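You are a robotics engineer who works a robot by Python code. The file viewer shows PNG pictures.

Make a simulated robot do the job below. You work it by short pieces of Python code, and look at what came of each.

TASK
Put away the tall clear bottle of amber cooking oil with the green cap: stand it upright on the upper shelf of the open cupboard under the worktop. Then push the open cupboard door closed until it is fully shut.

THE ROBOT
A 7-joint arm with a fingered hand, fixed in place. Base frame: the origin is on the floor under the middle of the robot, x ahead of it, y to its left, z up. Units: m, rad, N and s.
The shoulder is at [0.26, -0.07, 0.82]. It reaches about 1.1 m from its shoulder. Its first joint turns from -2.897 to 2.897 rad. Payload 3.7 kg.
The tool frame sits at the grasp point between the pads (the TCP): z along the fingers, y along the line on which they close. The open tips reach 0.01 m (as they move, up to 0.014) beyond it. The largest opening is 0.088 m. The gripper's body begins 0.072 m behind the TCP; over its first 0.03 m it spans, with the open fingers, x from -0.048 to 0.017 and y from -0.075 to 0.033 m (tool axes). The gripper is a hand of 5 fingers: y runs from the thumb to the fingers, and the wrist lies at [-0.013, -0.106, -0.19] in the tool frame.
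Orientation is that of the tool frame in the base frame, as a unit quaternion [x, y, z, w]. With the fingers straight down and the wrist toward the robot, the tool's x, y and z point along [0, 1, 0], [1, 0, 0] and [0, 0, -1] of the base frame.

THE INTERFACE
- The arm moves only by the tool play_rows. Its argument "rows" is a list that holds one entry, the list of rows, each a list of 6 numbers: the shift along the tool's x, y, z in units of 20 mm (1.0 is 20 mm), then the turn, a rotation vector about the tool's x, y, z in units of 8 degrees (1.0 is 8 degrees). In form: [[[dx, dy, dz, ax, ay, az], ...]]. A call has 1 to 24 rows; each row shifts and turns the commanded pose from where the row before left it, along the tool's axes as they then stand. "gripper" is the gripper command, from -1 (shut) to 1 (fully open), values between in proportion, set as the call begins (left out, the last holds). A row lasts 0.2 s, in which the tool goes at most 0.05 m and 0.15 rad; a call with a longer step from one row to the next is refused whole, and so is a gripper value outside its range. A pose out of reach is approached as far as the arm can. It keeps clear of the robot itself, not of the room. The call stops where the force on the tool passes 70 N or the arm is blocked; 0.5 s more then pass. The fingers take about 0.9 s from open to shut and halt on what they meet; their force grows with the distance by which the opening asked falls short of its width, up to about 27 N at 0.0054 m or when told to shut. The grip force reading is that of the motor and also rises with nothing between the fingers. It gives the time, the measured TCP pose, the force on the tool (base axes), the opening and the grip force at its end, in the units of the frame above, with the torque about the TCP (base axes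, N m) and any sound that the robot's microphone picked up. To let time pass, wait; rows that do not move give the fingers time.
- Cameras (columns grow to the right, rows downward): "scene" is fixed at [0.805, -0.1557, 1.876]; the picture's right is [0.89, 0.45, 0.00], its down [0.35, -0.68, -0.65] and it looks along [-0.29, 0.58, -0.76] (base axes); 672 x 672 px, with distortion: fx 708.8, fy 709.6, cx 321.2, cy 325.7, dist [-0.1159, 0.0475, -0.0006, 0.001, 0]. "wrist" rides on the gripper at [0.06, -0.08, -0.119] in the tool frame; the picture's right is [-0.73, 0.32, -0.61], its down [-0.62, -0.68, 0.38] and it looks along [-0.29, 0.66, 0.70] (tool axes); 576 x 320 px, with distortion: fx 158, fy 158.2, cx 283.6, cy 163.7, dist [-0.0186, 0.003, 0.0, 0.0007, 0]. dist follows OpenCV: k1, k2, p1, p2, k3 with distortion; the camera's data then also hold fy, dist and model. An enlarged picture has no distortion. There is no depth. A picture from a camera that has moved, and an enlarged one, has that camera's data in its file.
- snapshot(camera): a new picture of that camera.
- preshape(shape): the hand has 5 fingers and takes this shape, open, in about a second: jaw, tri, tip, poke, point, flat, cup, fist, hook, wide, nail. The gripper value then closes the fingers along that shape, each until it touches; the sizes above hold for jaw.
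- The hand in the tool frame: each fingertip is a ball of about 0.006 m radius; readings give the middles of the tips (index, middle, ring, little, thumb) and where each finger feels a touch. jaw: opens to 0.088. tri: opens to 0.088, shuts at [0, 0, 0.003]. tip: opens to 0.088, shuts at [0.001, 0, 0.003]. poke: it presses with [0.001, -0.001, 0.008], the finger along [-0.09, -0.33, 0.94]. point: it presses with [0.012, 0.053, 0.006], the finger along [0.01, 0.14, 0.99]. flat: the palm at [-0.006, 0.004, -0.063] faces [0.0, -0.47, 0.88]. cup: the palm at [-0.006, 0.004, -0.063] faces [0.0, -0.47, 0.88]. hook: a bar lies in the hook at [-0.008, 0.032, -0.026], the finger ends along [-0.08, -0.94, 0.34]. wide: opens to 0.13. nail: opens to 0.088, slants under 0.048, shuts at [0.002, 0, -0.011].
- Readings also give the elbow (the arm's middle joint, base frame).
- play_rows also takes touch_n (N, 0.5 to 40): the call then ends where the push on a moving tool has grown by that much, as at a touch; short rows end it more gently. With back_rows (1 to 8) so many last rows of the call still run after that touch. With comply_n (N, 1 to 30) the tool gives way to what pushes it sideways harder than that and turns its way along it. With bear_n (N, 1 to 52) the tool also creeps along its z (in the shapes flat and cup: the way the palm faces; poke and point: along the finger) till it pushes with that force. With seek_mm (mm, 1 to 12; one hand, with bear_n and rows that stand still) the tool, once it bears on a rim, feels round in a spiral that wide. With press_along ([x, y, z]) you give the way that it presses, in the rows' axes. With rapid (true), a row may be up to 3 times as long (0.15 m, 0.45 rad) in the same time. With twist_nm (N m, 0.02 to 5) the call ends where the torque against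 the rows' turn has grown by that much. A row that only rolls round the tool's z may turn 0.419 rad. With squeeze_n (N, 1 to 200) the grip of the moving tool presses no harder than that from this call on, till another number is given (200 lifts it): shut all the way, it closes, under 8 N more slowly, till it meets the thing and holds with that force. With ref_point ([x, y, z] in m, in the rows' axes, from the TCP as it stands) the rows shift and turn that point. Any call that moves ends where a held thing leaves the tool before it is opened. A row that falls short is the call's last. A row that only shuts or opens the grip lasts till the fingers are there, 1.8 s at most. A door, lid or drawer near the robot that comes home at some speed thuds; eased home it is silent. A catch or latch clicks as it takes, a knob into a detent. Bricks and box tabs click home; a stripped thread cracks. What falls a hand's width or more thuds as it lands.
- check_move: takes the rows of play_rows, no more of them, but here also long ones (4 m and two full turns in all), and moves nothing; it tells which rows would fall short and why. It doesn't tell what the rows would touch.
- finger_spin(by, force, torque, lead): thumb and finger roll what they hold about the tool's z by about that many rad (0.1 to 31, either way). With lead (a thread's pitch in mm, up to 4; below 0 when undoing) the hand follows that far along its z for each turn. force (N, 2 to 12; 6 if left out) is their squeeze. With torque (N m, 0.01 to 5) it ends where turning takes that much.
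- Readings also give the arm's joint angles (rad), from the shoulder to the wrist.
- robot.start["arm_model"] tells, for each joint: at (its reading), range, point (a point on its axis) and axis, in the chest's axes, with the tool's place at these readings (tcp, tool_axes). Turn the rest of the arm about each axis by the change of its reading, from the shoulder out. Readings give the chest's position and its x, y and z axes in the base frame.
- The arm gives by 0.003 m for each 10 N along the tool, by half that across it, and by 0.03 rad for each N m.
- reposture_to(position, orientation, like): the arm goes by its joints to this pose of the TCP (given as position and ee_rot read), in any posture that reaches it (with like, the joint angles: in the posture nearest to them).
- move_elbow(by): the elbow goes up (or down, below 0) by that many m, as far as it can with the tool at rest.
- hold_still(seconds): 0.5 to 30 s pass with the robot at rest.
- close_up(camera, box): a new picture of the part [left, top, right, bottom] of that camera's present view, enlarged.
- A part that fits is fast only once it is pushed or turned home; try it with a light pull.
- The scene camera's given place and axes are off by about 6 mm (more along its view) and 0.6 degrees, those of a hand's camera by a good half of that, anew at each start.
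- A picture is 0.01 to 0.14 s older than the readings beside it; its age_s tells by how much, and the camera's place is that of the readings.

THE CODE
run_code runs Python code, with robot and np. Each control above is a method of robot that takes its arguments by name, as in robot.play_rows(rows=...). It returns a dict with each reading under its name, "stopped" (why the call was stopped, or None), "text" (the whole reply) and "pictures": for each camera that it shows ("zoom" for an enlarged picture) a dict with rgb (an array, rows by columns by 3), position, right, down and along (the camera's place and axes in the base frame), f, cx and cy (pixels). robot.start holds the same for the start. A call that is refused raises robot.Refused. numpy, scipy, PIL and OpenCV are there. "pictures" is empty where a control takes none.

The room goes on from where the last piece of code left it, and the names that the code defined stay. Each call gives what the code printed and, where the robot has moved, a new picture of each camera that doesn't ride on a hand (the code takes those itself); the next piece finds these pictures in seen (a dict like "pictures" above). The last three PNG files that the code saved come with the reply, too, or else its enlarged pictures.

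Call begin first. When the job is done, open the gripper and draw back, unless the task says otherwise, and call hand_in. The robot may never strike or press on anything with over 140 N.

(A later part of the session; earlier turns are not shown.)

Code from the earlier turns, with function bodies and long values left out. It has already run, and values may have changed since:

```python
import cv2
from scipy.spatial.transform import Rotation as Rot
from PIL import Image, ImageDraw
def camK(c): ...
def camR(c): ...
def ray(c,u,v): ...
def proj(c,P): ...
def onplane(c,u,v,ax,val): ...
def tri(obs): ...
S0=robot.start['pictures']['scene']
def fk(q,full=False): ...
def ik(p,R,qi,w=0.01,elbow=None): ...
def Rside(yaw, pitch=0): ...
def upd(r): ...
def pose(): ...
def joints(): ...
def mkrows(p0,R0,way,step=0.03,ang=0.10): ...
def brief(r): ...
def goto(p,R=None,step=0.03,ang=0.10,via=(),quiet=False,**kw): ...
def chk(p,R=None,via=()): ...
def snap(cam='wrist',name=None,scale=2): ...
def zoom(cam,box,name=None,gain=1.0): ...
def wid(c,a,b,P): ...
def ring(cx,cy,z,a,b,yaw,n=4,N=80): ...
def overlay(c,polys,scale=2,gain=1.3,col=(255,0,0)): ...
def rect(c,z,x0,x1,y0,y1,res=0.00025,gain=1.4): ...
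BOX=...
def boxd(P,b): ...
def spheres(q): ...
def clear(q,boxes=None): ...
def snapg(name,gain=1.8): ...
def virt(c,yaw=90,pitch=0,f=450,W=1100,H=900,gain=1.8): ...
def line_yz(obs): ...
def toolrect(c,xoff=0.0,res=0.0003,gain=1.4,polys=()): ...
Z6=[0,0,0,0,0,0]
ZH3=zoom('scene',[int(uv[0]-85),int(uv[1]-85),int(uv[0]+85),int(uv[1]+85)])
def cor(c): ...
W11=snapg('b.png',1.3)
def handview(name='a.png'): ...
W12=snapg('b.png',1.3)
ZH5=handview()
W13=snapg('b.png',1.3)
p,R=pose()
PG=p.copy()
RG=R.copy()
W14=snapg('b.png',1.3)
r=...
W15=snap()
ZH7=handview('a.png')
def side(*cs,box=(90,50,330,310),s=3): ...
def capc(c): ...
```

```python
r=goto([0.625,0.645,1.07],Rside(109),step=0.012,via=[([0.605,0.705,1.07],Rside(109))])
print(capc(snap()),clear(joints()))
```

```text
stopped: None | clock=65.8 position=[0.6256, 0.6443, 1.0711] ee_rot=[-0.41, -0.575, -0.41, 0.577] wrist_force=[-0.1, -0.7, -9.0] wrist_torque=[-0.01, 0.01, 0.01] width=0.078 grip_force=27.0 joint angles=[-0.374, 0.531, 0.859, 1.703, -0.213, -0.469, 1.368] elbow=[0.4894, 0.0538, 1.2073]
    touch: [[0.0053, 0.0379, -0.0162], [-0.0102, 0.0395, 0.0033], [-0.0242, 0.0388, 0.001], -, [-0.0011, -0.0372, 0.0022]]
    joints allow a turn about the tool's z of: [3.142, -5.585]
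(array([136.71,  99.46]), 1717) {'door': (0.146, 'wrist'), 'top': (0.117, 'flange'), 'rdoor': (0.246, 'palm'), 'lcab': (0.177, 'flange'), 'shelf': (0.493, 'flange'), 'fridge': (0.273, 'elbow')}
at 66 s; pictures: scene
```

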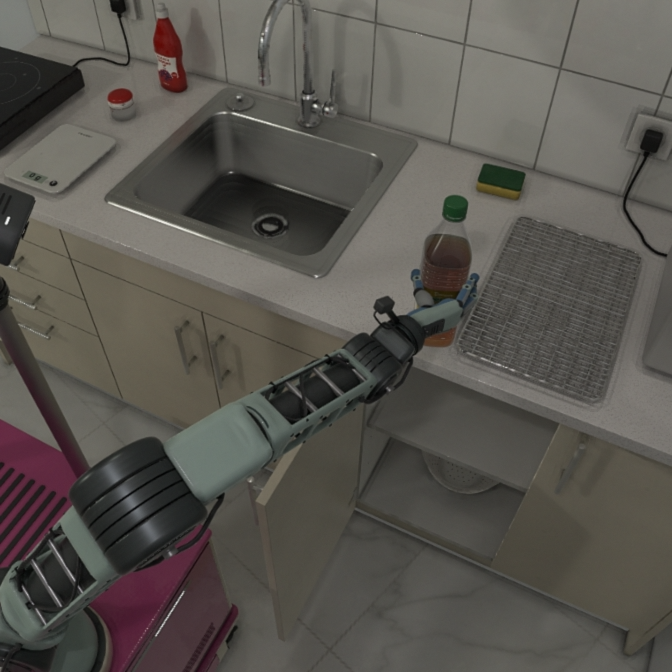

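```python
def greenc(c,thr=8,big=True):
    im=cv2.GaussianBlur(c['rgb'],(0,0),1.5).astype(float);m=(im[...,1]-0.5*(im[...,0]+im[...,2])>thr)&(im[...,1]>im[...,0]+6)
    n,l,st,ce=cv2.connectedComponentsWithStats(m.astype(np.uint8))
    return n,l,st,ce
def cap_tool(W,Zs,p,R):
    cw,_=capc(W)
    n,l,st,ce=greenc(Zs)
    g=proj(cor(Zs),[p+R[:,0]*0.135])[0]
    ks=[k for k in range(1,n) if st[k,4]>1500]
    k=min(ks,key=lambda k:np.linalg.norm(ce[k]-g))
    P,res=tri([(W,*cw),(cor(Zs),*ce[k])])
    return R.T@(P-p),res
print('before',cap_tool(W11,ZH3,np.array([0.6044,0.7046,1.0402]),Rot.from_quat([-0.411,-0.573,-0.413,0.576]).as_matrix()))
print('gripped',cap_tool(W13,ZH5,PG,RG))
print('lift',cap_tool(W15,ZH7,np.array([0.6048,0.7049,1.0537]),Rot.from_quat([-0.412,-0.574,-0.413,0.575]).as_matrix()))
W16=snapg('b.png',1.3);ZH8=handview()
print('now',cap_tool(W16,ZH8,*pose()))
```

```text
before (array([ 0.1371, -0.0023, -0.0022]), [0.0032, 0.0032])
gripped (array([ 0.1376, -0.0042, -0.0003]), [0.0024, 0.0024])
lift (array([ 0.1365, -0.0038,  0.0053]), [0.0026, 0.0026])
now (array([ 0.1338, -0.0038,  0.0116]), [0.0024, 0.0024])
at 66 s; pictures: b.png, a.png
```

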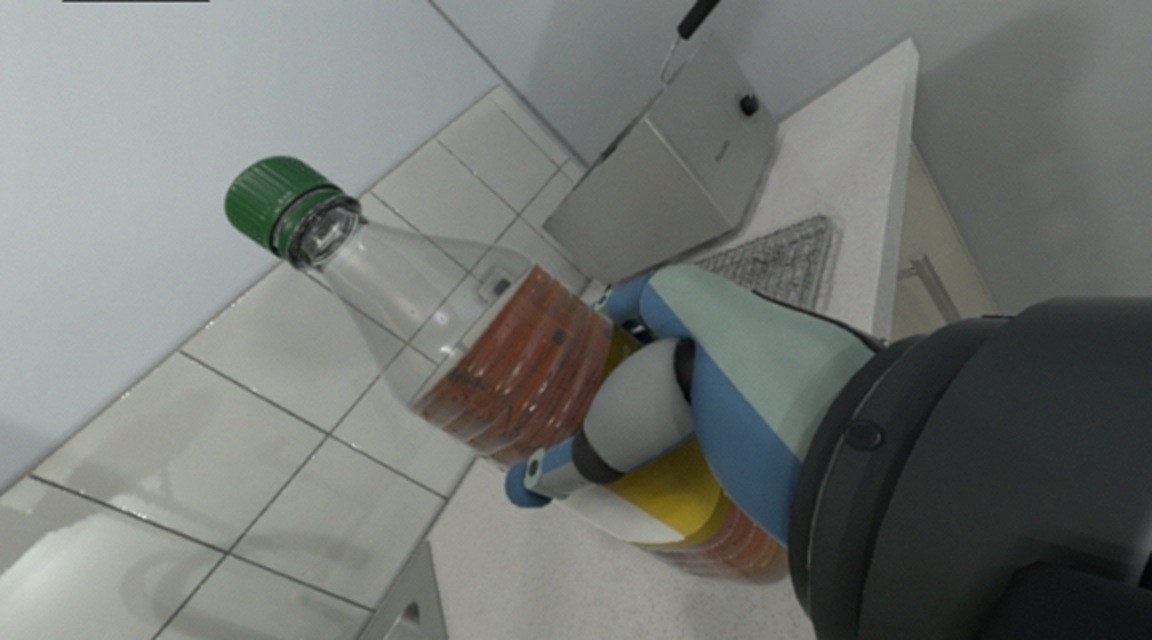

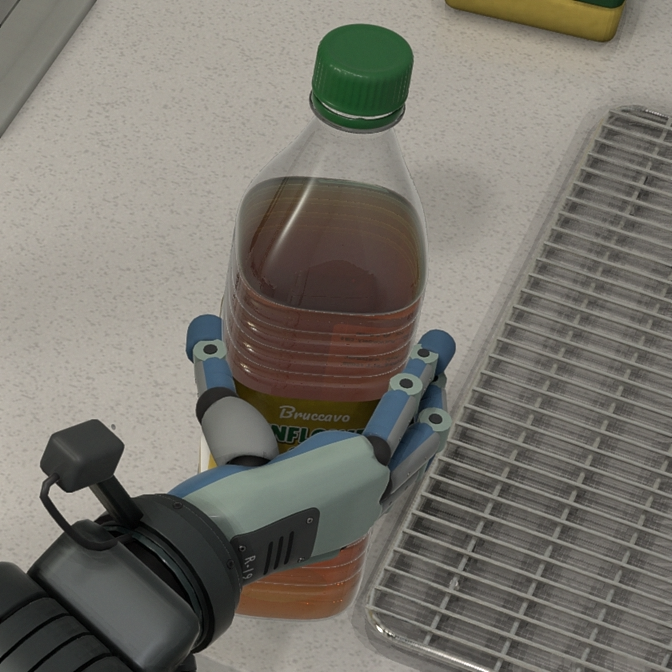

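```python
def ease(p1,R1=None,vmax=0.015,amax=0.005,**kw):
    # straight move with ramped row lengths
    p0,R0=pose();p1=np.array(p1,float)
    if R1 is None:R1=R0
    L=np.linalg.norm(p1-p0);rv=Rot.from_matrix(R0.T@R1).as_rotvec();A=np.linalg.norm(rv)
    Le=max(L,A*0.25,1e-6)
    for n in range(1,25):
        v=np.minimum(vmax,amax*np.minimum(np.arange(1,n+1),np.arange(n,0,-1)))
        if v.sum()>=Le:break
    s=np.cumsum(v)/v.sum()
    way=[(p0+(p1-p0)*t,R0@Rot.from_rotvec(rv*t).as_matrix()) for t in s]
    rows=mkrows(p0,R0,way,0.05,0.15)
    r=upd(robot.play_rows(rows=[rows],**kw));return r
for tgt in ([0.625,0.645,1.13],[0.605,0.70,1.13],[0.605,0.70,1.075],[0.625,0.645,1.075]):
    r=ease(tgt,Rside(109));print(r['stopped'],r['position'],r['wrist_force'],r['wrist_torque'],r['width'],r.get('touch'),capc(snap()))
W17=snapg('b.png',1.3);ZH9=handview()
print('now',cap_tool(W17,ZH9,*pose()))
```

```text
None [0.6265, 0.6461, 1.1308] [-0.5, -0.4, -9.0] [0.04, 0.01, 0.0] 0.0777 [[0.0049, 0.038, -0.0162], [-0.0101, 0.0388, 0.0039], [-0.0237, 0.0396, 0.0007], None, [-0.0019, -0.0377, 0.0022]] (array([137.46,  98.47]), 1606)
None [0.6051, 0.699, 1.1281] [0.6, 0.1, -8.2] [0.0, -0.01, 0.01] 0.0771 [[0.004, 0.0381, -0.0168], [-0.0093, 0.0387, 0.0033], [-0.0239, 0.0392, 0.0015], None, [-0.0016, -0.0365, 0.0015]] (array([137.62,  99.67]), 1569)
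None [0.6046, 0.7025, 1.0745] [0.1, -0.2, -8.9] [0.0, 0.0, -0.01] 0.0771 [[0.0054, 0.037, -0.0159], [-0.0094, 0.0392, 0.0044], [-0.0247, 0.0391, 0.0008], None, [-0.0016, -0.0369, 0.0019]] (array([138.12, 101.04]), 1594)
None [0.6234, 0.6431, 1.077] [0.3, 0.0, -9.4] [0.0, 0.01, 0.02] 0.0763 [[0.0051, 0.038, -0.0162], [-0.0116, 0.0394, 0.0043], [-0.0236, 0.0391, 0.0014], None, [0.0, -0.038, 0.0022]] (array([138.54, 101.97]), 1557)
now (array([ 0.1341, -0.0036,  0.0127]), [0.0025, 0.0025])
at 72 s; pictures: scene, b.png, a.png
```

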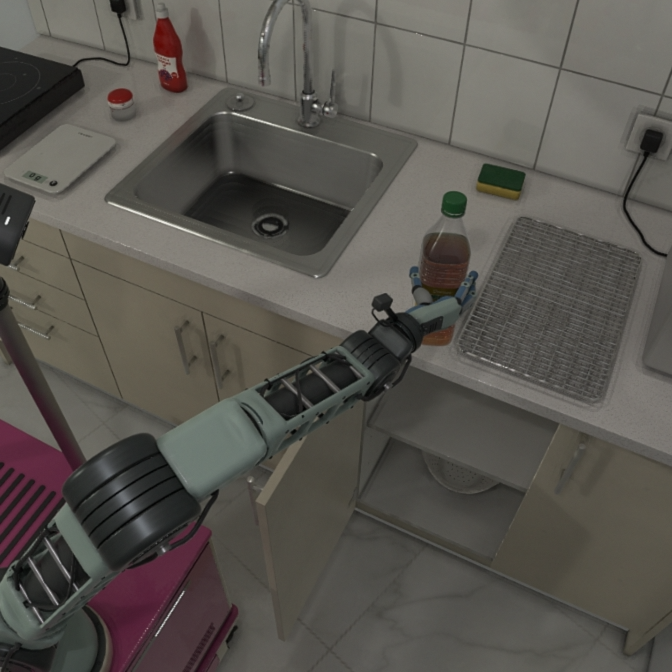

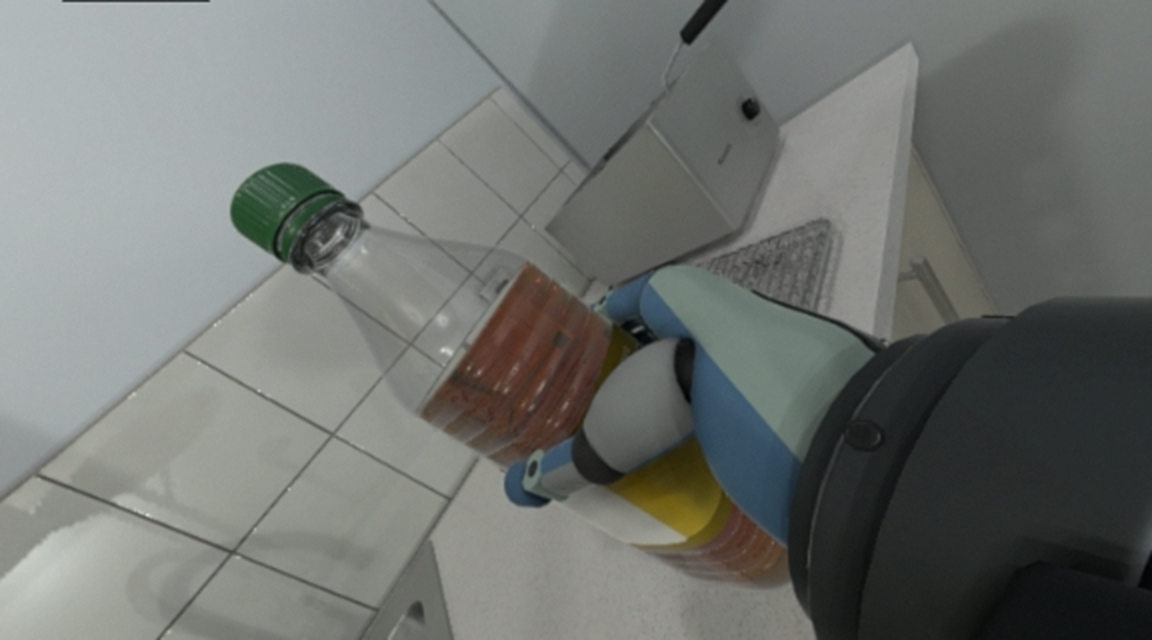

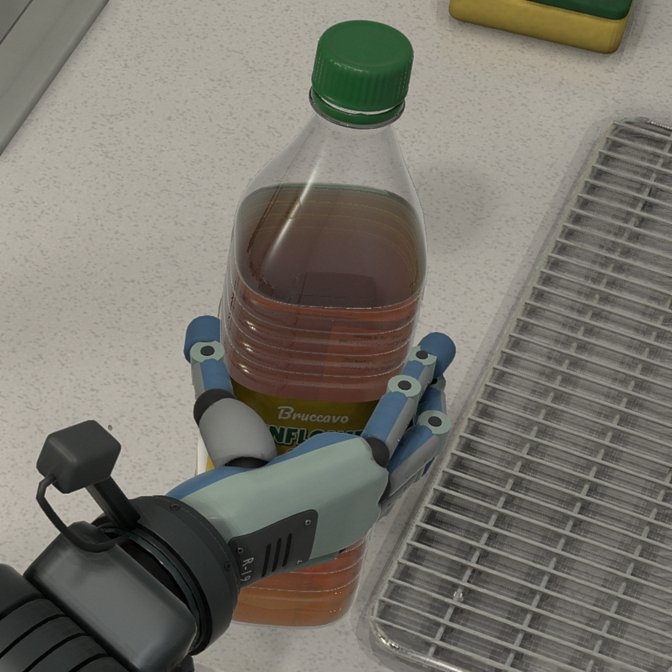

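```python
def st(r):
    print(r['stopped'],r['clock'],r['position'],r['wrist_force'],r['wrist_torque'],r['width'],r['grip_force'],r.get('touch'),capc(snap()));print('    ',r['joint angles'],clear(joints()))
r=ease([0.65,0.57,1.08],Rside(109));st(r)
r=ease([0.72,0.505,1.06],Rside(110));st(r)
r=ease([0.725,0.51,0.88],Rside(110));st(r)
W18=snapg('b.png',1.5)
```

```text
None 75.0 [0.6508, 0.5688, 1.0782] [-0.4, -0.8, -8.7] [0.02, 0.0, 0.01] 0.0777 27.1 [[0.0056, 0.0382, -0.0153], [-0.0102, 0.0389, 0.005], [-0.0247, 0.0383, 0.0011], None, [-0.0016, -0.0371, 0.0014]] (array([137.93, 104.96]), 1553)
     [-0.147, 0.45, 0.956, 1.833, -0.4, -0.494, 1.557] {'door': (0.153, 'wrist'), 'top': (0.135, 'palm'), 'rdoor': (0.237, 'palm'), 'lcab': (0.216, 'flange'), 'shelf': (0.51, 'palm'), 'fridge': (0.245, 'elbow')}
None 77.1 [0.7218, 0.5052, 1.061] [1.5, 0.3, -9.3] [-0.02, 0.01, 0.0] 0.0789 26.5 [[0.0046, 0.0384, -0.0143], [-0.0103, 0.0397, 0.005], [-0.0244, 0.0394, 0.0006], None, [-0.0015, -0.0369, 0.0039]] (array([140.66, 105.  ]), 1469)
     [0.112, 0.567, 1.114, 1.833, -0.719, -0.469, 1.702] {'door': (0.173, 'wrist'), 'top': (0.152, 'palm'), 'rdoor': (0.204, 'palm'), 'lcab': (0.279, 'flange'), 'shelf': (0.511, 'palm'), 'fridge': (0.173, 'elbow')}
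None 80.5 [0.7235, 0.5103, 0.8776] [-0.1, -0.9, -8.6] [0.01, 0.01, -0.03] 0.0773 26.9 [[0.0053, 0.0386, -0.0153], [-0.0113, 0.0397, 0.0042], [-0.0239, 0.0407, 0.0024], None, [-0.0011, -0.037, 0.0028]] (array([140.26, 107.  ]), 1452)
     [-0.059, 0.792, 0.876, 1.946, -0.646, -0.763, 1.422] {'door': (0.094, 'wrist'), 'top': (0.077, 'palm'), 'rdoor': (0.117, 'palm'), 'lcab': (0.225, 'flange'), 'shelf': (0.34, 'palm'), 'fridge': (0.14, 'elbow')}
at 81 s; pictures: scene, b.png
```

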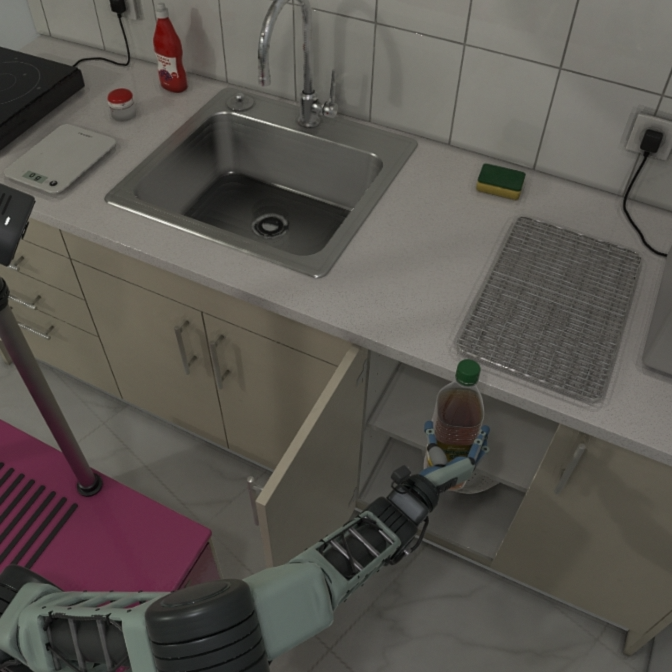

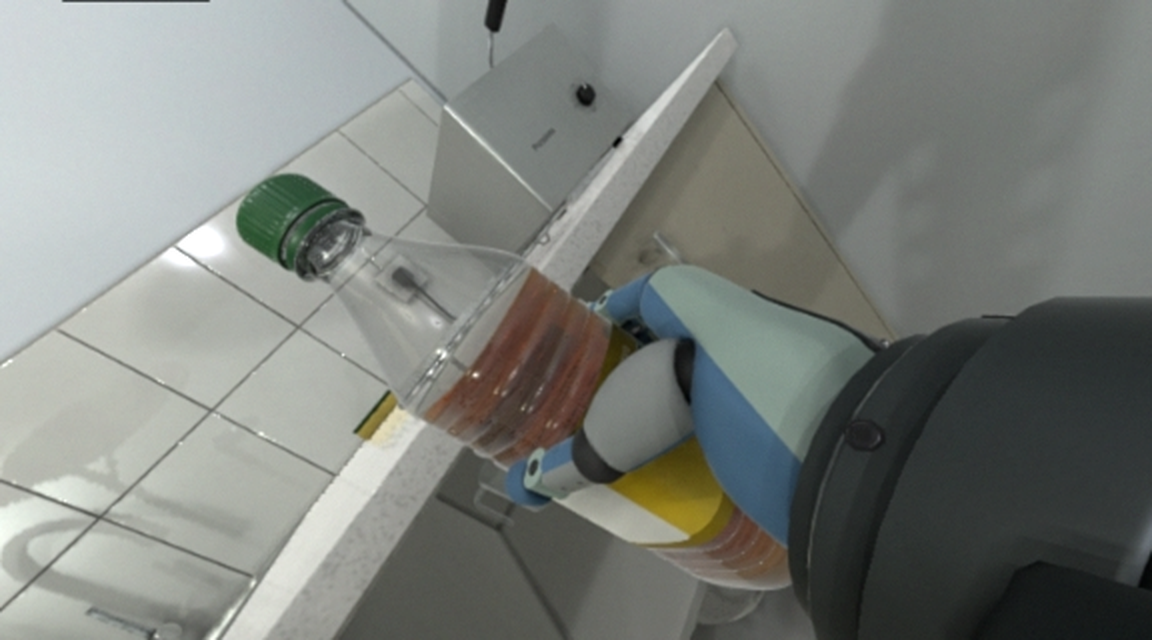

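```python
r=ease([0.72,0.52,0.69],Rside(110));st(r)
W19=snapg('b.png',1.8)
p,R=pose();uv=proj(S0,[p])[0]
ZH10=zoom('scene',[int(uv[0]-70),int(uv[1]-80),int(uv[0]+70),int(uv[1]+60)],'a.png',1.6)
print('now',cap_tool(W19,ZH10,*pose()))
def bottle_polys(p,R,off,tilt_y,tilt_z=0,yaw=0):
    # off: point on bottle axis at grip height in tool frame; tilt_y: top toward +z (deg); tilt_z: top toward +y
    M=Rot.from_rotvec([0,-np.radians(tilt_y),np.radians(tilt_z)]).as_matrix()
    out=[]
    for h,a,n in((-0.135,0.035,4),(-0.125,0.038,4),(-0.082,0.0385,4),(0.0,0.0385,4),(0.05,0.038,4),(0.125,0.017,2),(0.143,0.017,2)):
        g=ring(0,0,h,a,a,yaw,n)[:,[2,0,1]]
        out.append(p+(g@M.T+off)@R.T)
    return out
ZW19=zoom('wrist',[100,60,420,310])
overlay(ZW19,bottle_polys(p,R,np.array([-0.002,0,0.003]),7,-0.5),gain=1.8).save('c.png')
```

```text
None 84.1 [0.722, 0.5218, 0.6921] [-0.3, 0.1, -8.5] [-0.02, -0.01, -0.01] 0.0782 26.7 [[0.0051, 0.04, -0.0155], [-0.0115, 0.0405, 0.0043], [-0.0254, 0.0403, 0.0018], None, [-0.0009, -0.0361, 0.0041]] (array([142.27, 110.49]), 1379)
     [-0.173, 1.126, 0.73, 1.89, -0.709, -0.962, 1.236] {'door': (0.091, 'wrist'), 'top': (0.175, 'palm'), 'rdoor': (0.113, 'palm'), 'lcab': (0.214, 'flange'), 'shelf': (0.181, 'palm'), 'fridge': (0.146, 'elbow')}
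now (array([ 0.1343, -0.0023,  0.0242]), [0.0014, 0.0014])
at 84 s; pictures: scene, b.png, a.png, c.png
```

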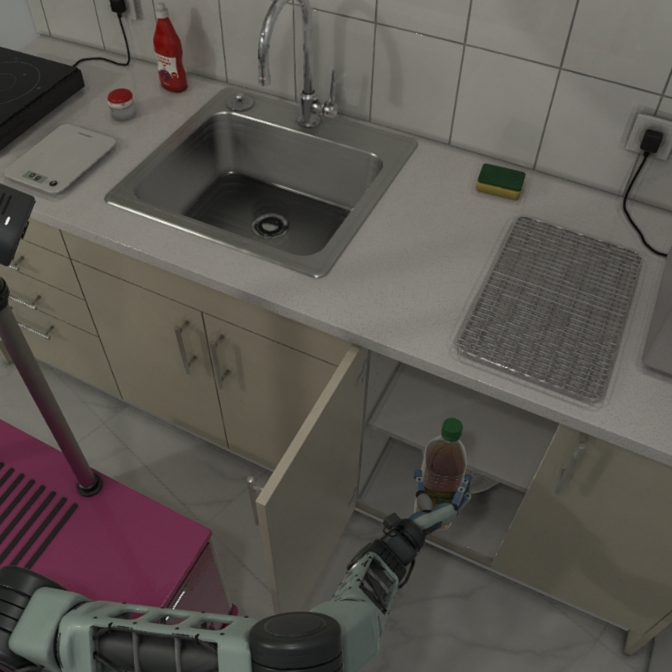

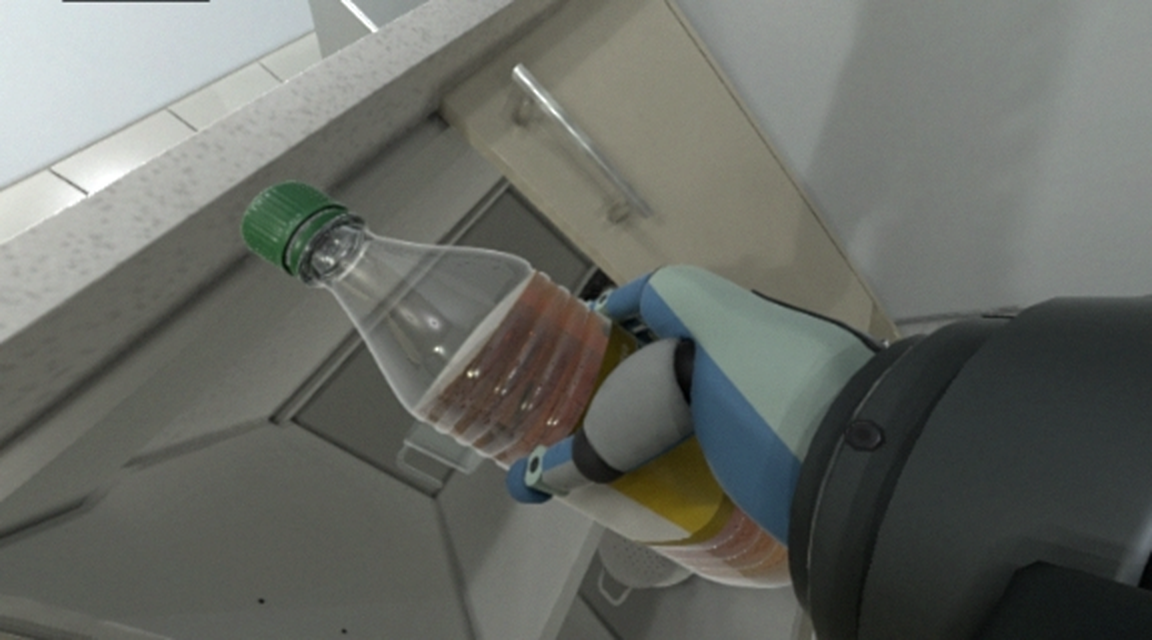

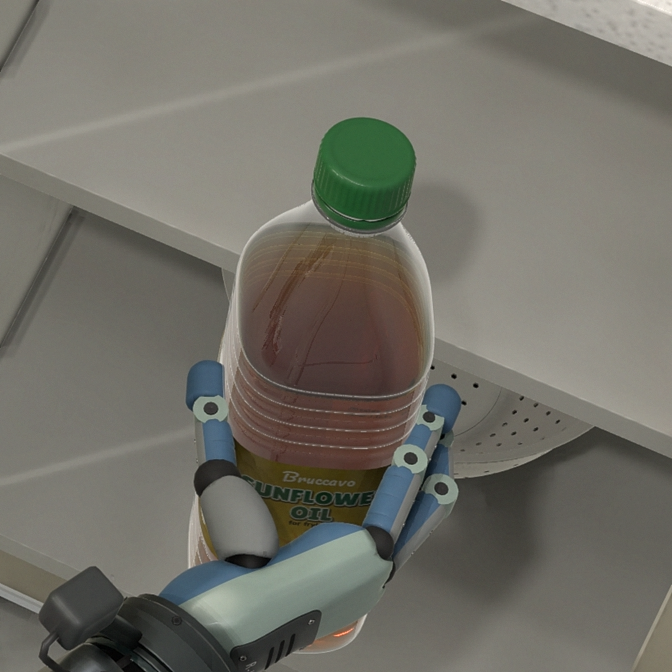

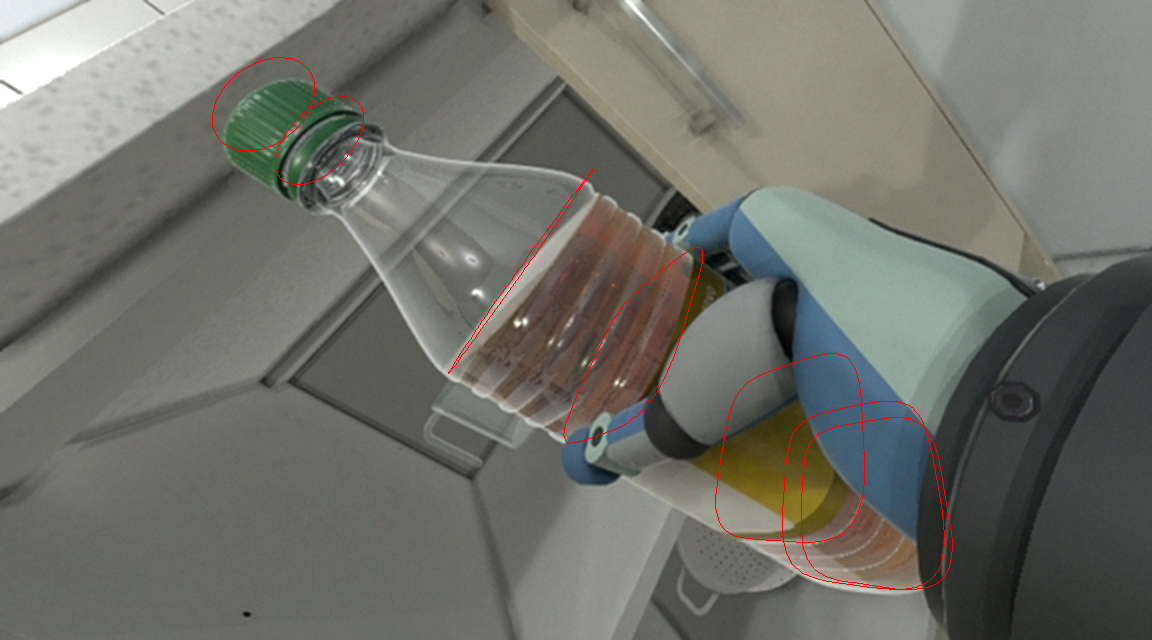

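```python
r=goto([0.705,0.72,0.69],Rside(111,-4),step=0.01,touch_n=5,quiet=True);st(r)
W20=snapg('b.png',1.8)
p,R=pose()
ZW20=zoom('wrist',[100,60,420,310])
overlay(ZW20,bottle_polys(p,R,np.array([-0.004,0.001,0.007]),8,-0.5),gain=2).save('c.png')
```

```text
None 92.5 [0.7043, 0.7205, 0.6921] [0.3, -0.4, -8.9] [-0.02, -0.01, -0.01] 0.0791 26.5 [[0.0048, 0.0396, -0.0139], [-0.0112, 0.0411, 0.0038], [-0.0242, 0.0414, 0.0007], None, [-0.0019, -0.0352, 0.0026]] (array([141.52, 114.44]), 728)
     [-0.494, 1.3, 0.78, 1.414, -0.613, -0.799, 1.262] {'door': (0.054, 'upper'), 'top': (0.095, 'cam'), 'rdoor': (0.094, 'palm'), 'lcab': (0.093, 'wrist'), 'shelf': (0.102, 'flange'), 'fridge': (0.295, 'elbow')}
at 93 s; pictures: scene, b.png, c.png
```

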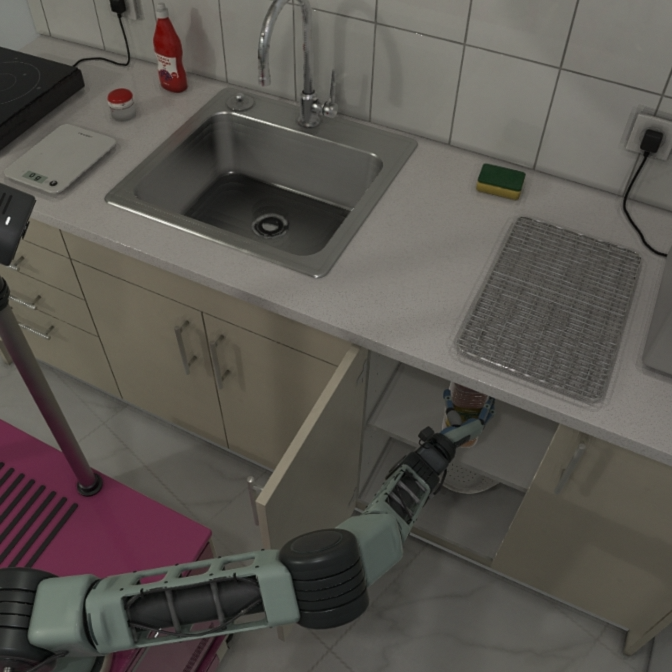

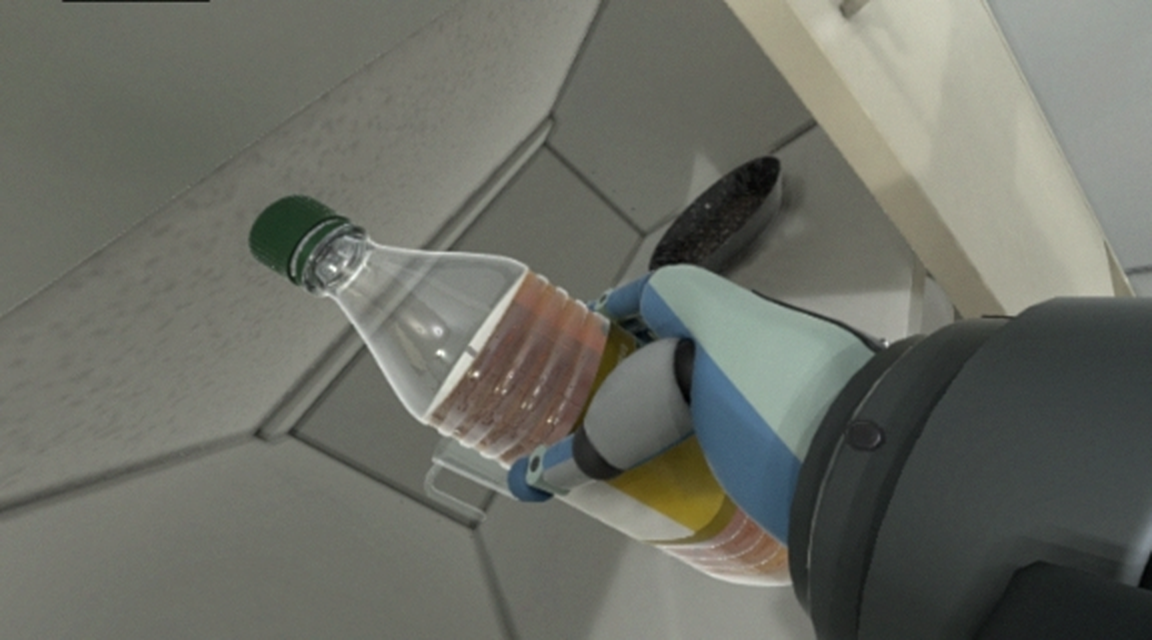

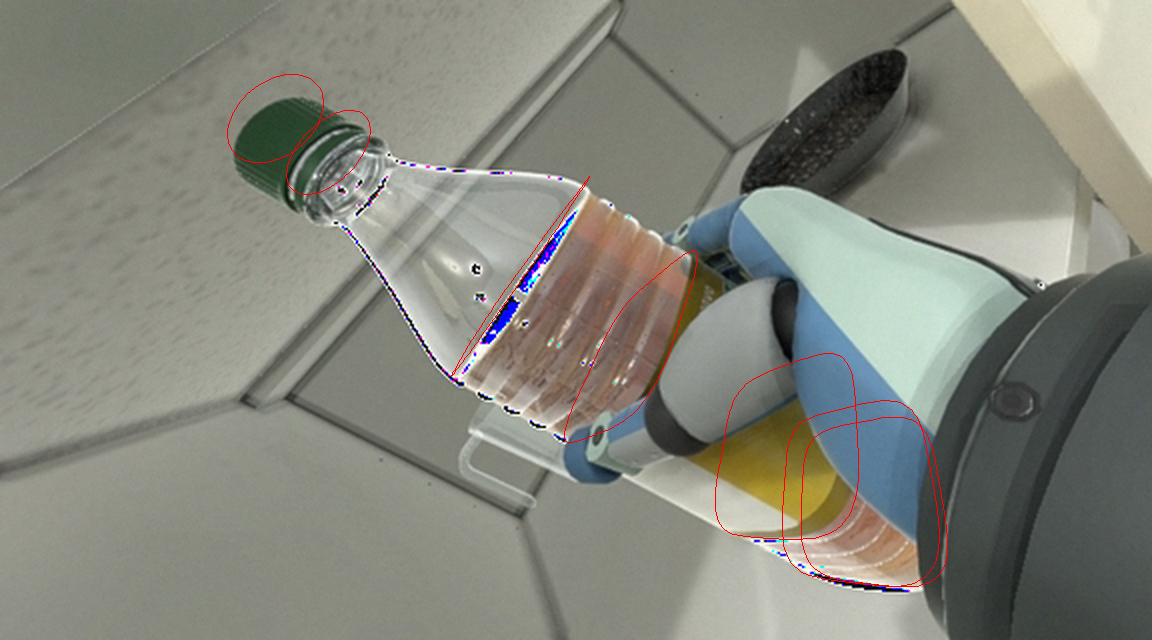

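```python
a=overlay(ZW20,bottle_polys(p,R,np.array([-0.006,0.001,0.009]),10,-1.0),gain=1.6);a.save('c.png')
p11=np.array([0.6044,0.7046,1.0402]);R11=Rot.from_quat([-0.411,-0.573,-0.413,0.576]).as_matrix()
overlay(W11,bottle_polys(p11,R11,np.array([0,0.0,0.0]),0,0),scale=4,gain=1.3).crop((400,220,1700,1200)).save('a.png')
BOX['door']=([0.485,0.24,0.14],[0.510,0.63,0.872]);BOX['dhandle']=([0.445,0.26,0.68],[0.49,0.30,0.85])
q=joints();print(fk(q,True)[2][3],clear(q))
for P,yw in (([0.705,0.77,0.67],111),([0.73,0.77,0.67],111),([0.73,0.77,0.67],116),([0.73,0.76,0.67],116)):
    for dz in (0,-0.06,0.05):
        el=fk(q,True)[2][3]+[0,0,dz]
        q2,e1,e2=ik(np.array(P),Rside(yw,-9),q,elbow=el if dz else None);print(P,yw,dz,q2.round(2),fk(q2,True)[2][3].round(3),{k:v for k,v in clear(q2).items() if v[0]<0.09})
```

```text
[0.6486 0.1722 0.9153] {'door': (0.059, 'upper'), 'top': (0.095, 'cam'), 'rdoor': (0.094, 'palm'), 'lcab': (0.093, 'wrist'), 'shelf': (0.102, 'flange'), 'fridge': (0.295, 'elbow'), 'dhandle': (0.09, 'upper')}
[0.705, 0.77, 0.67] 111 0 [-0.59  1.43  0.8   1.19 -0.69 -0.8   1.36] [0.631 0.213 0.855] {'door': (0.022, 'upper'), 'lcab': (0.076, 'wrist'), 'shelf': (0.064, 'flange'), 'dhandle': (0.049, 'upper')}
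[0.705, 0.77, 0.67] 111 -0.06 [-0.55  1.48  0.91  1.19 -0.74 -0.75  1.28] [0.641 0.2   0.836] {'door': (0.035, 'upper'), 'lcab': (0.077, 'wrist'), 'shelf': (0.064, 'flange'), 'dhandle': (0.062, 'upper')}
[0.705, 0.77, 0.67] 111 0.05 [-0.65  1.38  0.66  1.19 -0.64 -0.85  1.46] [0.614 0.231 0.876] {'door': (0.003, 'upper'), 'lcab': (0.076, 'wrist'), 'shelf': (0.064, 'flange'), 'dhandle': (0.032, 'upper')}
[0.73, 0.77, 0.67] 111 0 [-0.59  1.45  0.79  1.12 -0.75 -0.76  1.43] [0.632 0.212 0.848] {'door': (0.024, 'upper'), 'rdoor': (0.068, 'palm'), 'shelf': (0.064, 'flange'), 'dhandle': (0.05, 'upper')}
[0.73, 0.77, 0.67] 111 -0.06 [-0.55  1.48  0.88  1.12 -0.79 -0.72  1.37] [0.64  0.202 0.833] {'door': (0.034, 'upper'), 'rdoor': (0.068, 'palm'), 'shelf': (0.064, 'flange'), 'dhandle': (0.061, 'upper')}
[0.73, 0.77, 0.67] 111 0.05 [-0.65  1.39  0.63  1.12 -0.68 -0.82  1.53] [0.614 0.231 0.87 ] {'door': (0.002, 'upper'), 'rdoor': (0.068, 'palm'), 'shelf': (0.064, 'flange'), 'dhandle': (0.031, 'upper')}
[0.73, 0.77, 0.67] 116 0 [-0.59  1.45  0.76  1.08 -0.91 -0.74  1.6 ] [0.631 0.214 0.846] {'door': (0.022, 'upper'), 'rdoor': (0.066, 'palm'), 'shelf': (0.064, 'flange'), 'dhandle': (0.049, 'upper')}
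[0.73, 0.77, 0.67] 116 -0.06 [-0.56  1.49  0.86  1.08 -0.96 -0.69  1.55] [0.64  0.203 0.831] {'door': (0.033, 'upper'), 'rdoor': (0.066, 'palm'), 'shelf': (0.065, 'flange'), 'dhandle': (0.06, 'upper')}
[0.73, 0.77, 0.67] 116 0.05 [-0.65  1.4   0.61  1.08 -0.83 -0.81  1.68] [0.615 0.231 0.866] {'door': (0.003, 'upper'), 'rdoor': (0.066, 'palm'), 'shelf': (0.065, 'flange'), 'dhandle': (0.031, 'upper')}
[0.73, 0.76, 0.67] 116 0 [-0.57  1.44  0.77  1.12 -0.91 -0.75  1.58] [0.637 0.205 0.851] {'door': (0.03, 'upper'), 'rdoor': (0.066, 'palm'), 'shelf': (0.065, 'flange'), 'dhandle': (0.057, 'upper')}
[0.73, 0.76, 0.67] 116 -0.06 [-0.54  1.47  0.85  1.12 -0.95 -0.71  1.53] [0.645 0.195 0.838] {'door': (0.04, 'upper'), 'rdoor': (0.066, 'palm'), 'shelf': (0.065, 'flange'), 'dhandle': (0.067, 'upper')}
[0.73, 0.76, 0.67] 116 0.05 [-0.64  1.38  0.6   1.12 -0.82 -0.83  1.67] [0.619 0.226 0.873] {'door': (0.008, 'upper'), 'rdoor': (0.066, 'palm'), 'shelf': (0.066, 'flange'), 'dhandle': (0.037, 'upper')}
at 93 s; pictures: c.png, a.png
```

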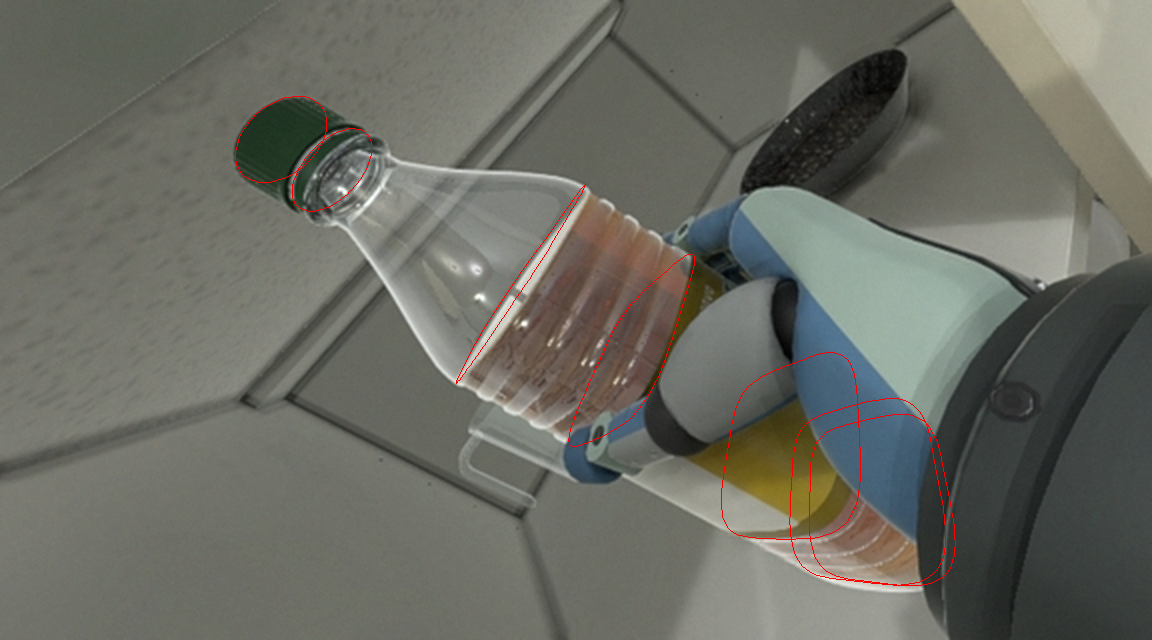

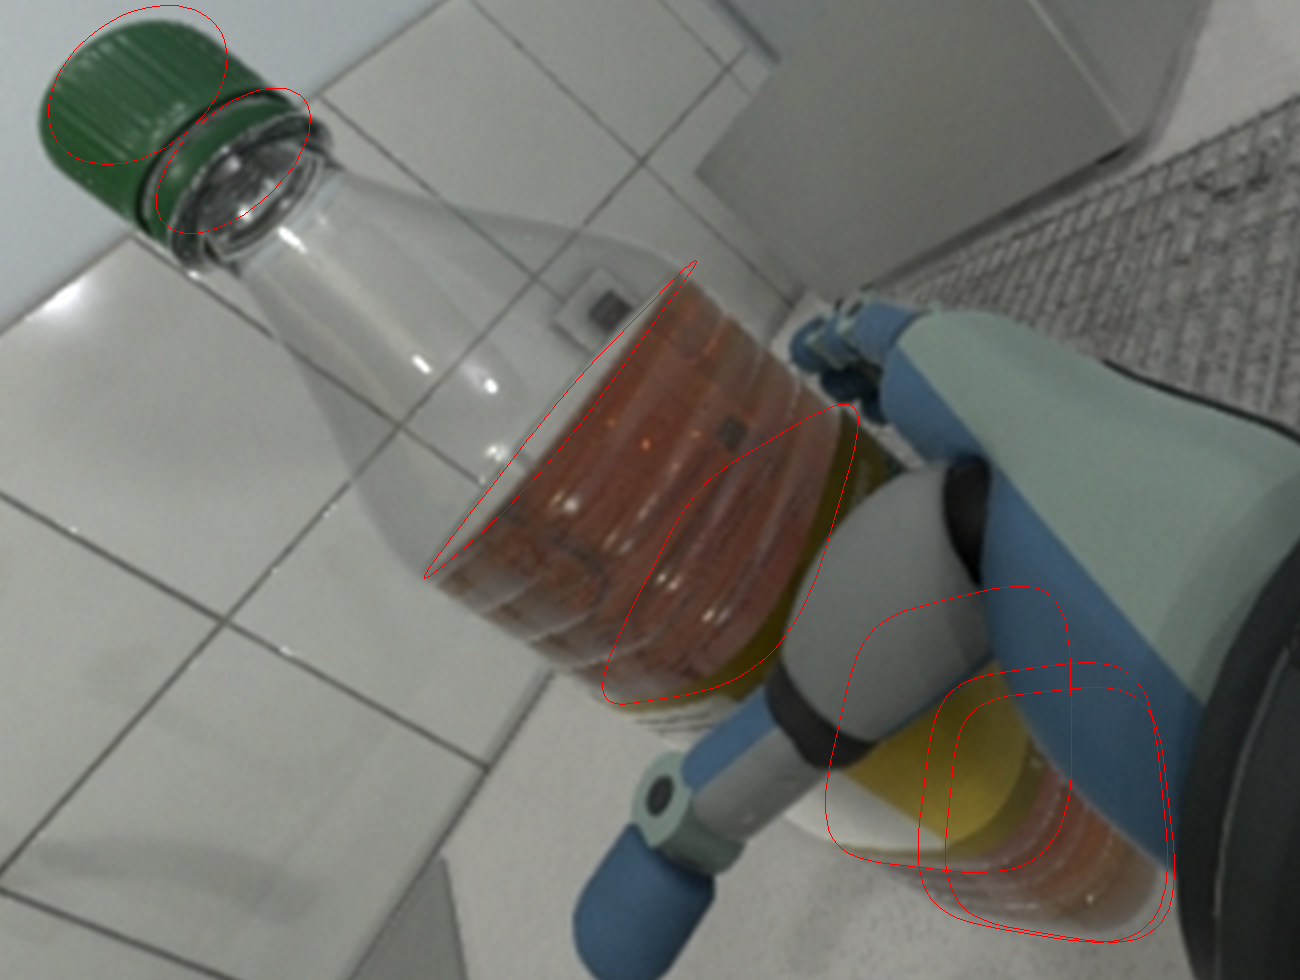

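```python
r=goto([0.71,0.75,0.686],Rside(111,-10),step=0.006,ang=0.02,touch_n=5,quiet=True);st(r)
p,R=pose()
ZW21=zoom('wrist',[100,60,420,310])
overlay(ZW21,bottle_polys(p,R,np.array([-0.006,0.001,0.010]),10.5,-1.0),gain=1.6).save('c.png')
V21=virt(snap(),yaw=100,pitch=10,f=380,gain=1.6);Image.fromarray(V21['rgb']).save('b.png')
```

```text
None 94.2 [0.7093, 0.7506, 0.6833] [-0.8, 0.3, -8.8] [-0.06, 0.01, -0.01] 0.0792 26.9 [[0.0053, 0.04, -0.0128], [-0.0115, 0.0411, 0.0043], [-0.0241, 0.0411, 0.0014], None, [-0.0017, -0.0354, 0.004]] (array([143.35, 116.79]), 819)
     [-0.539, 1.4, 0.817, 1.267, -0.698, -0.826, 1.351] {'door': (0.04, 'upper'), 'top': (0.115, 'cam'), 'rdoor': (0.089, 'palm'), 'lcab': (0.085, 'wrist'), 'shelf': (0.081, 'flange'), 'fridge': (0.319, 'elbow'), 'dhandle': (0.067, 'upper')}
at 94 s; pictures: scene, c.png, b.png
```

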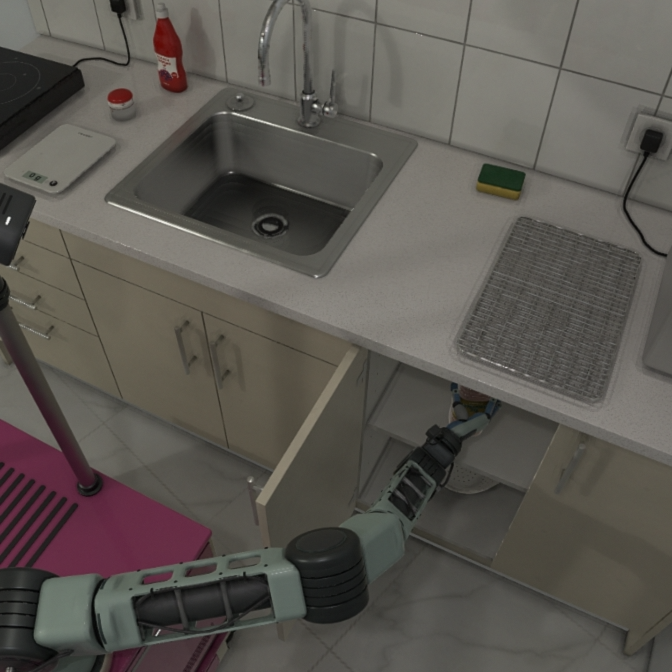

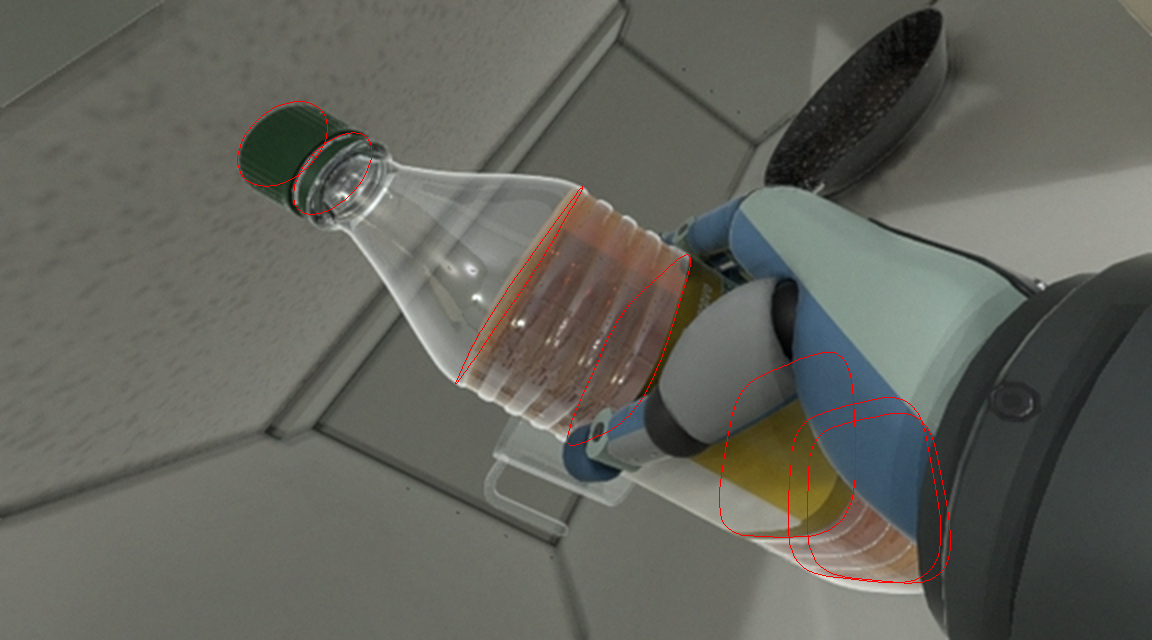

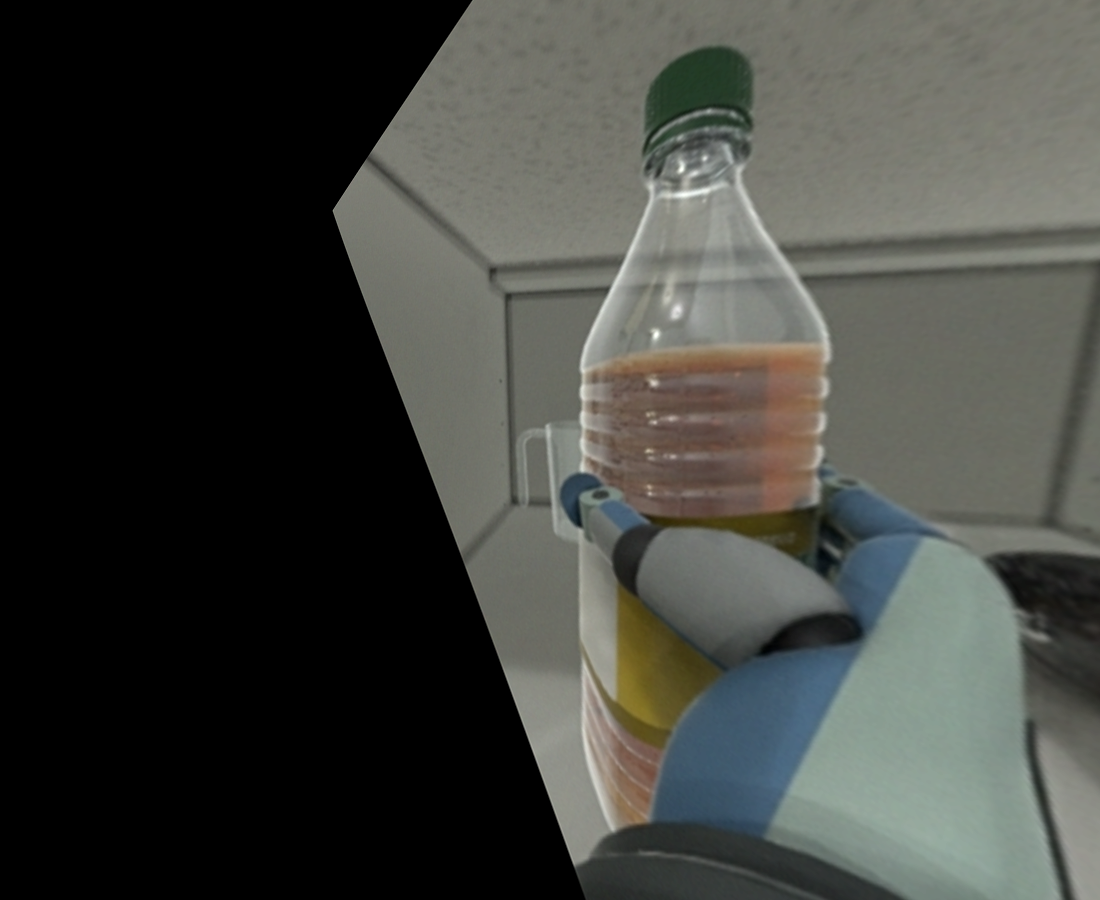

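```python
p,R=pose()
r=goto([p[0],p[1],0.648],R,step=0.002,touch_n=6);
r=upd(robot.hold_still(seconds=1.0));brief(r);print(clear(joints()))
p,R=pose()
ZW22=zoom('wrist',[100,60,420,310])
overlay(ZW22,bottle_polys(p,R,np.array([-0.006,0.001,0.010]),10.5,-1.0),gain=1.6).save('c.png')
```

```text
stopped: stopped in row 16: the force on the tool changed by as much as was asked; the commanded pose now lies on the row's line, as far along as the tool got | clock=97.9 position=[0.7106, 0.7492, 0.659] ee_rot=[-0.363, -0.531, -0.435, 0.631] wrist_force=[-0.3, 0.0, -4.7] wrist_torque=[-0.05, -0.03, -0.02] width=0.078 grip_force=26.8 joint angles=[-0.548, 1.44, 0.806, 1.239, -0.724, -0.84, 1.36] elbow=[0.6411, 0.1962, 0.8514]
    touch: [[0.0055, 0.0397, -0.0124], [-0.0101, 0.0409, 0.0035], [-0.0238, 0.04, 0.002], -, [0.0002, -0.0358, 0.0044]]
    joints allow a turn about the tool's z of: [2.269, -1.396]
    stopped in row 16: the force on the tool changed by as much as was asked; the commanded pose now lies on the row's line, as far along as the tool got
stopped: None | clock=98.9 position=[0.7089, 0.7504, 0.6599] ee_rot=[-0.363, -0.53, -0.434, 0.631] wrist_force=[0.6, -0.9, -5.5] wrist_torque=[-0.06, -0.06, 0.0] width=0.0796 grip_force=26.9 joint angles=[-0.548, 1.44, 0.808, 1.239, -0.723, -0.838, 1.358] elbow=[0.6409, 0.1974, 0.8523]
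    mean force: [0.42, -0.61, -5.33]
    touch: [[0.0044, 0.041, -0.0133], [-0.01, 0.0416, 0.0043], [-0.0237, 0.0411, 0.0008], -, [-0.0002, -0.0353, 0.0044]]
{'door': (0.037, 'upper'), 'top': (0.14, 'cam'), 'rdoor': (0.089, 'palm'), 'lcab': (0.085, 'wrist'), 'shelf': (0.056, 'flange'), 'fridge': (0.322, 'elbow'), 'dhandle': (0.064, 'upper')}
at 99 s; pictures: scene, c.png
```

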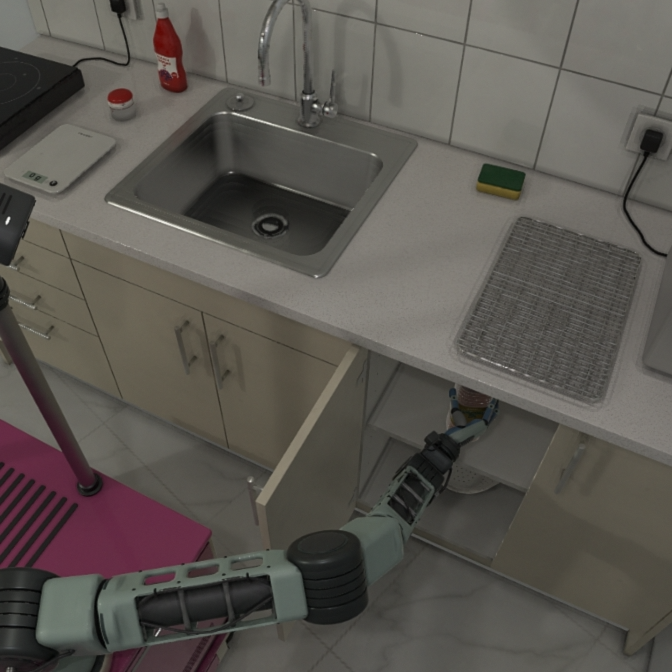

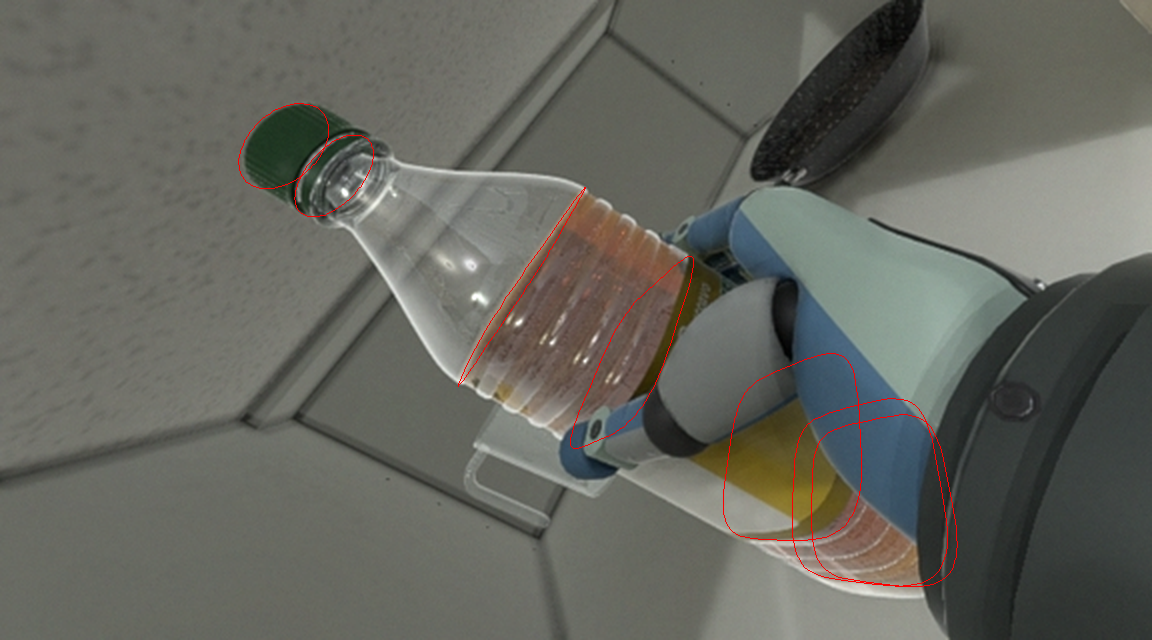

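```python
for i in range(4):
    p,R=pose()
    d=R.T@np.array([0,0,-0.0012])/0.02
    r=upd(robot.play_rows(rows=[[[float(d[0]),float(d[1]),float(d[2]),0,0,0],Z6,Z6,Z6]]))
    print(r['position'],r['mean force'],r['wrist_torque'])
    if r['mean force'][2]>-0.8:break
```

```text
[0.7089, 0.7501, 0.6596] [0.29, -1.16, -3.39] [-0.04, -0.03, 0.04]
[0.7107, 0.7503, 0.6584] [-0.03, -2.01, 0.79] [-0.01, -0.04, -0.01]
at 101 s; pictures: scene
```

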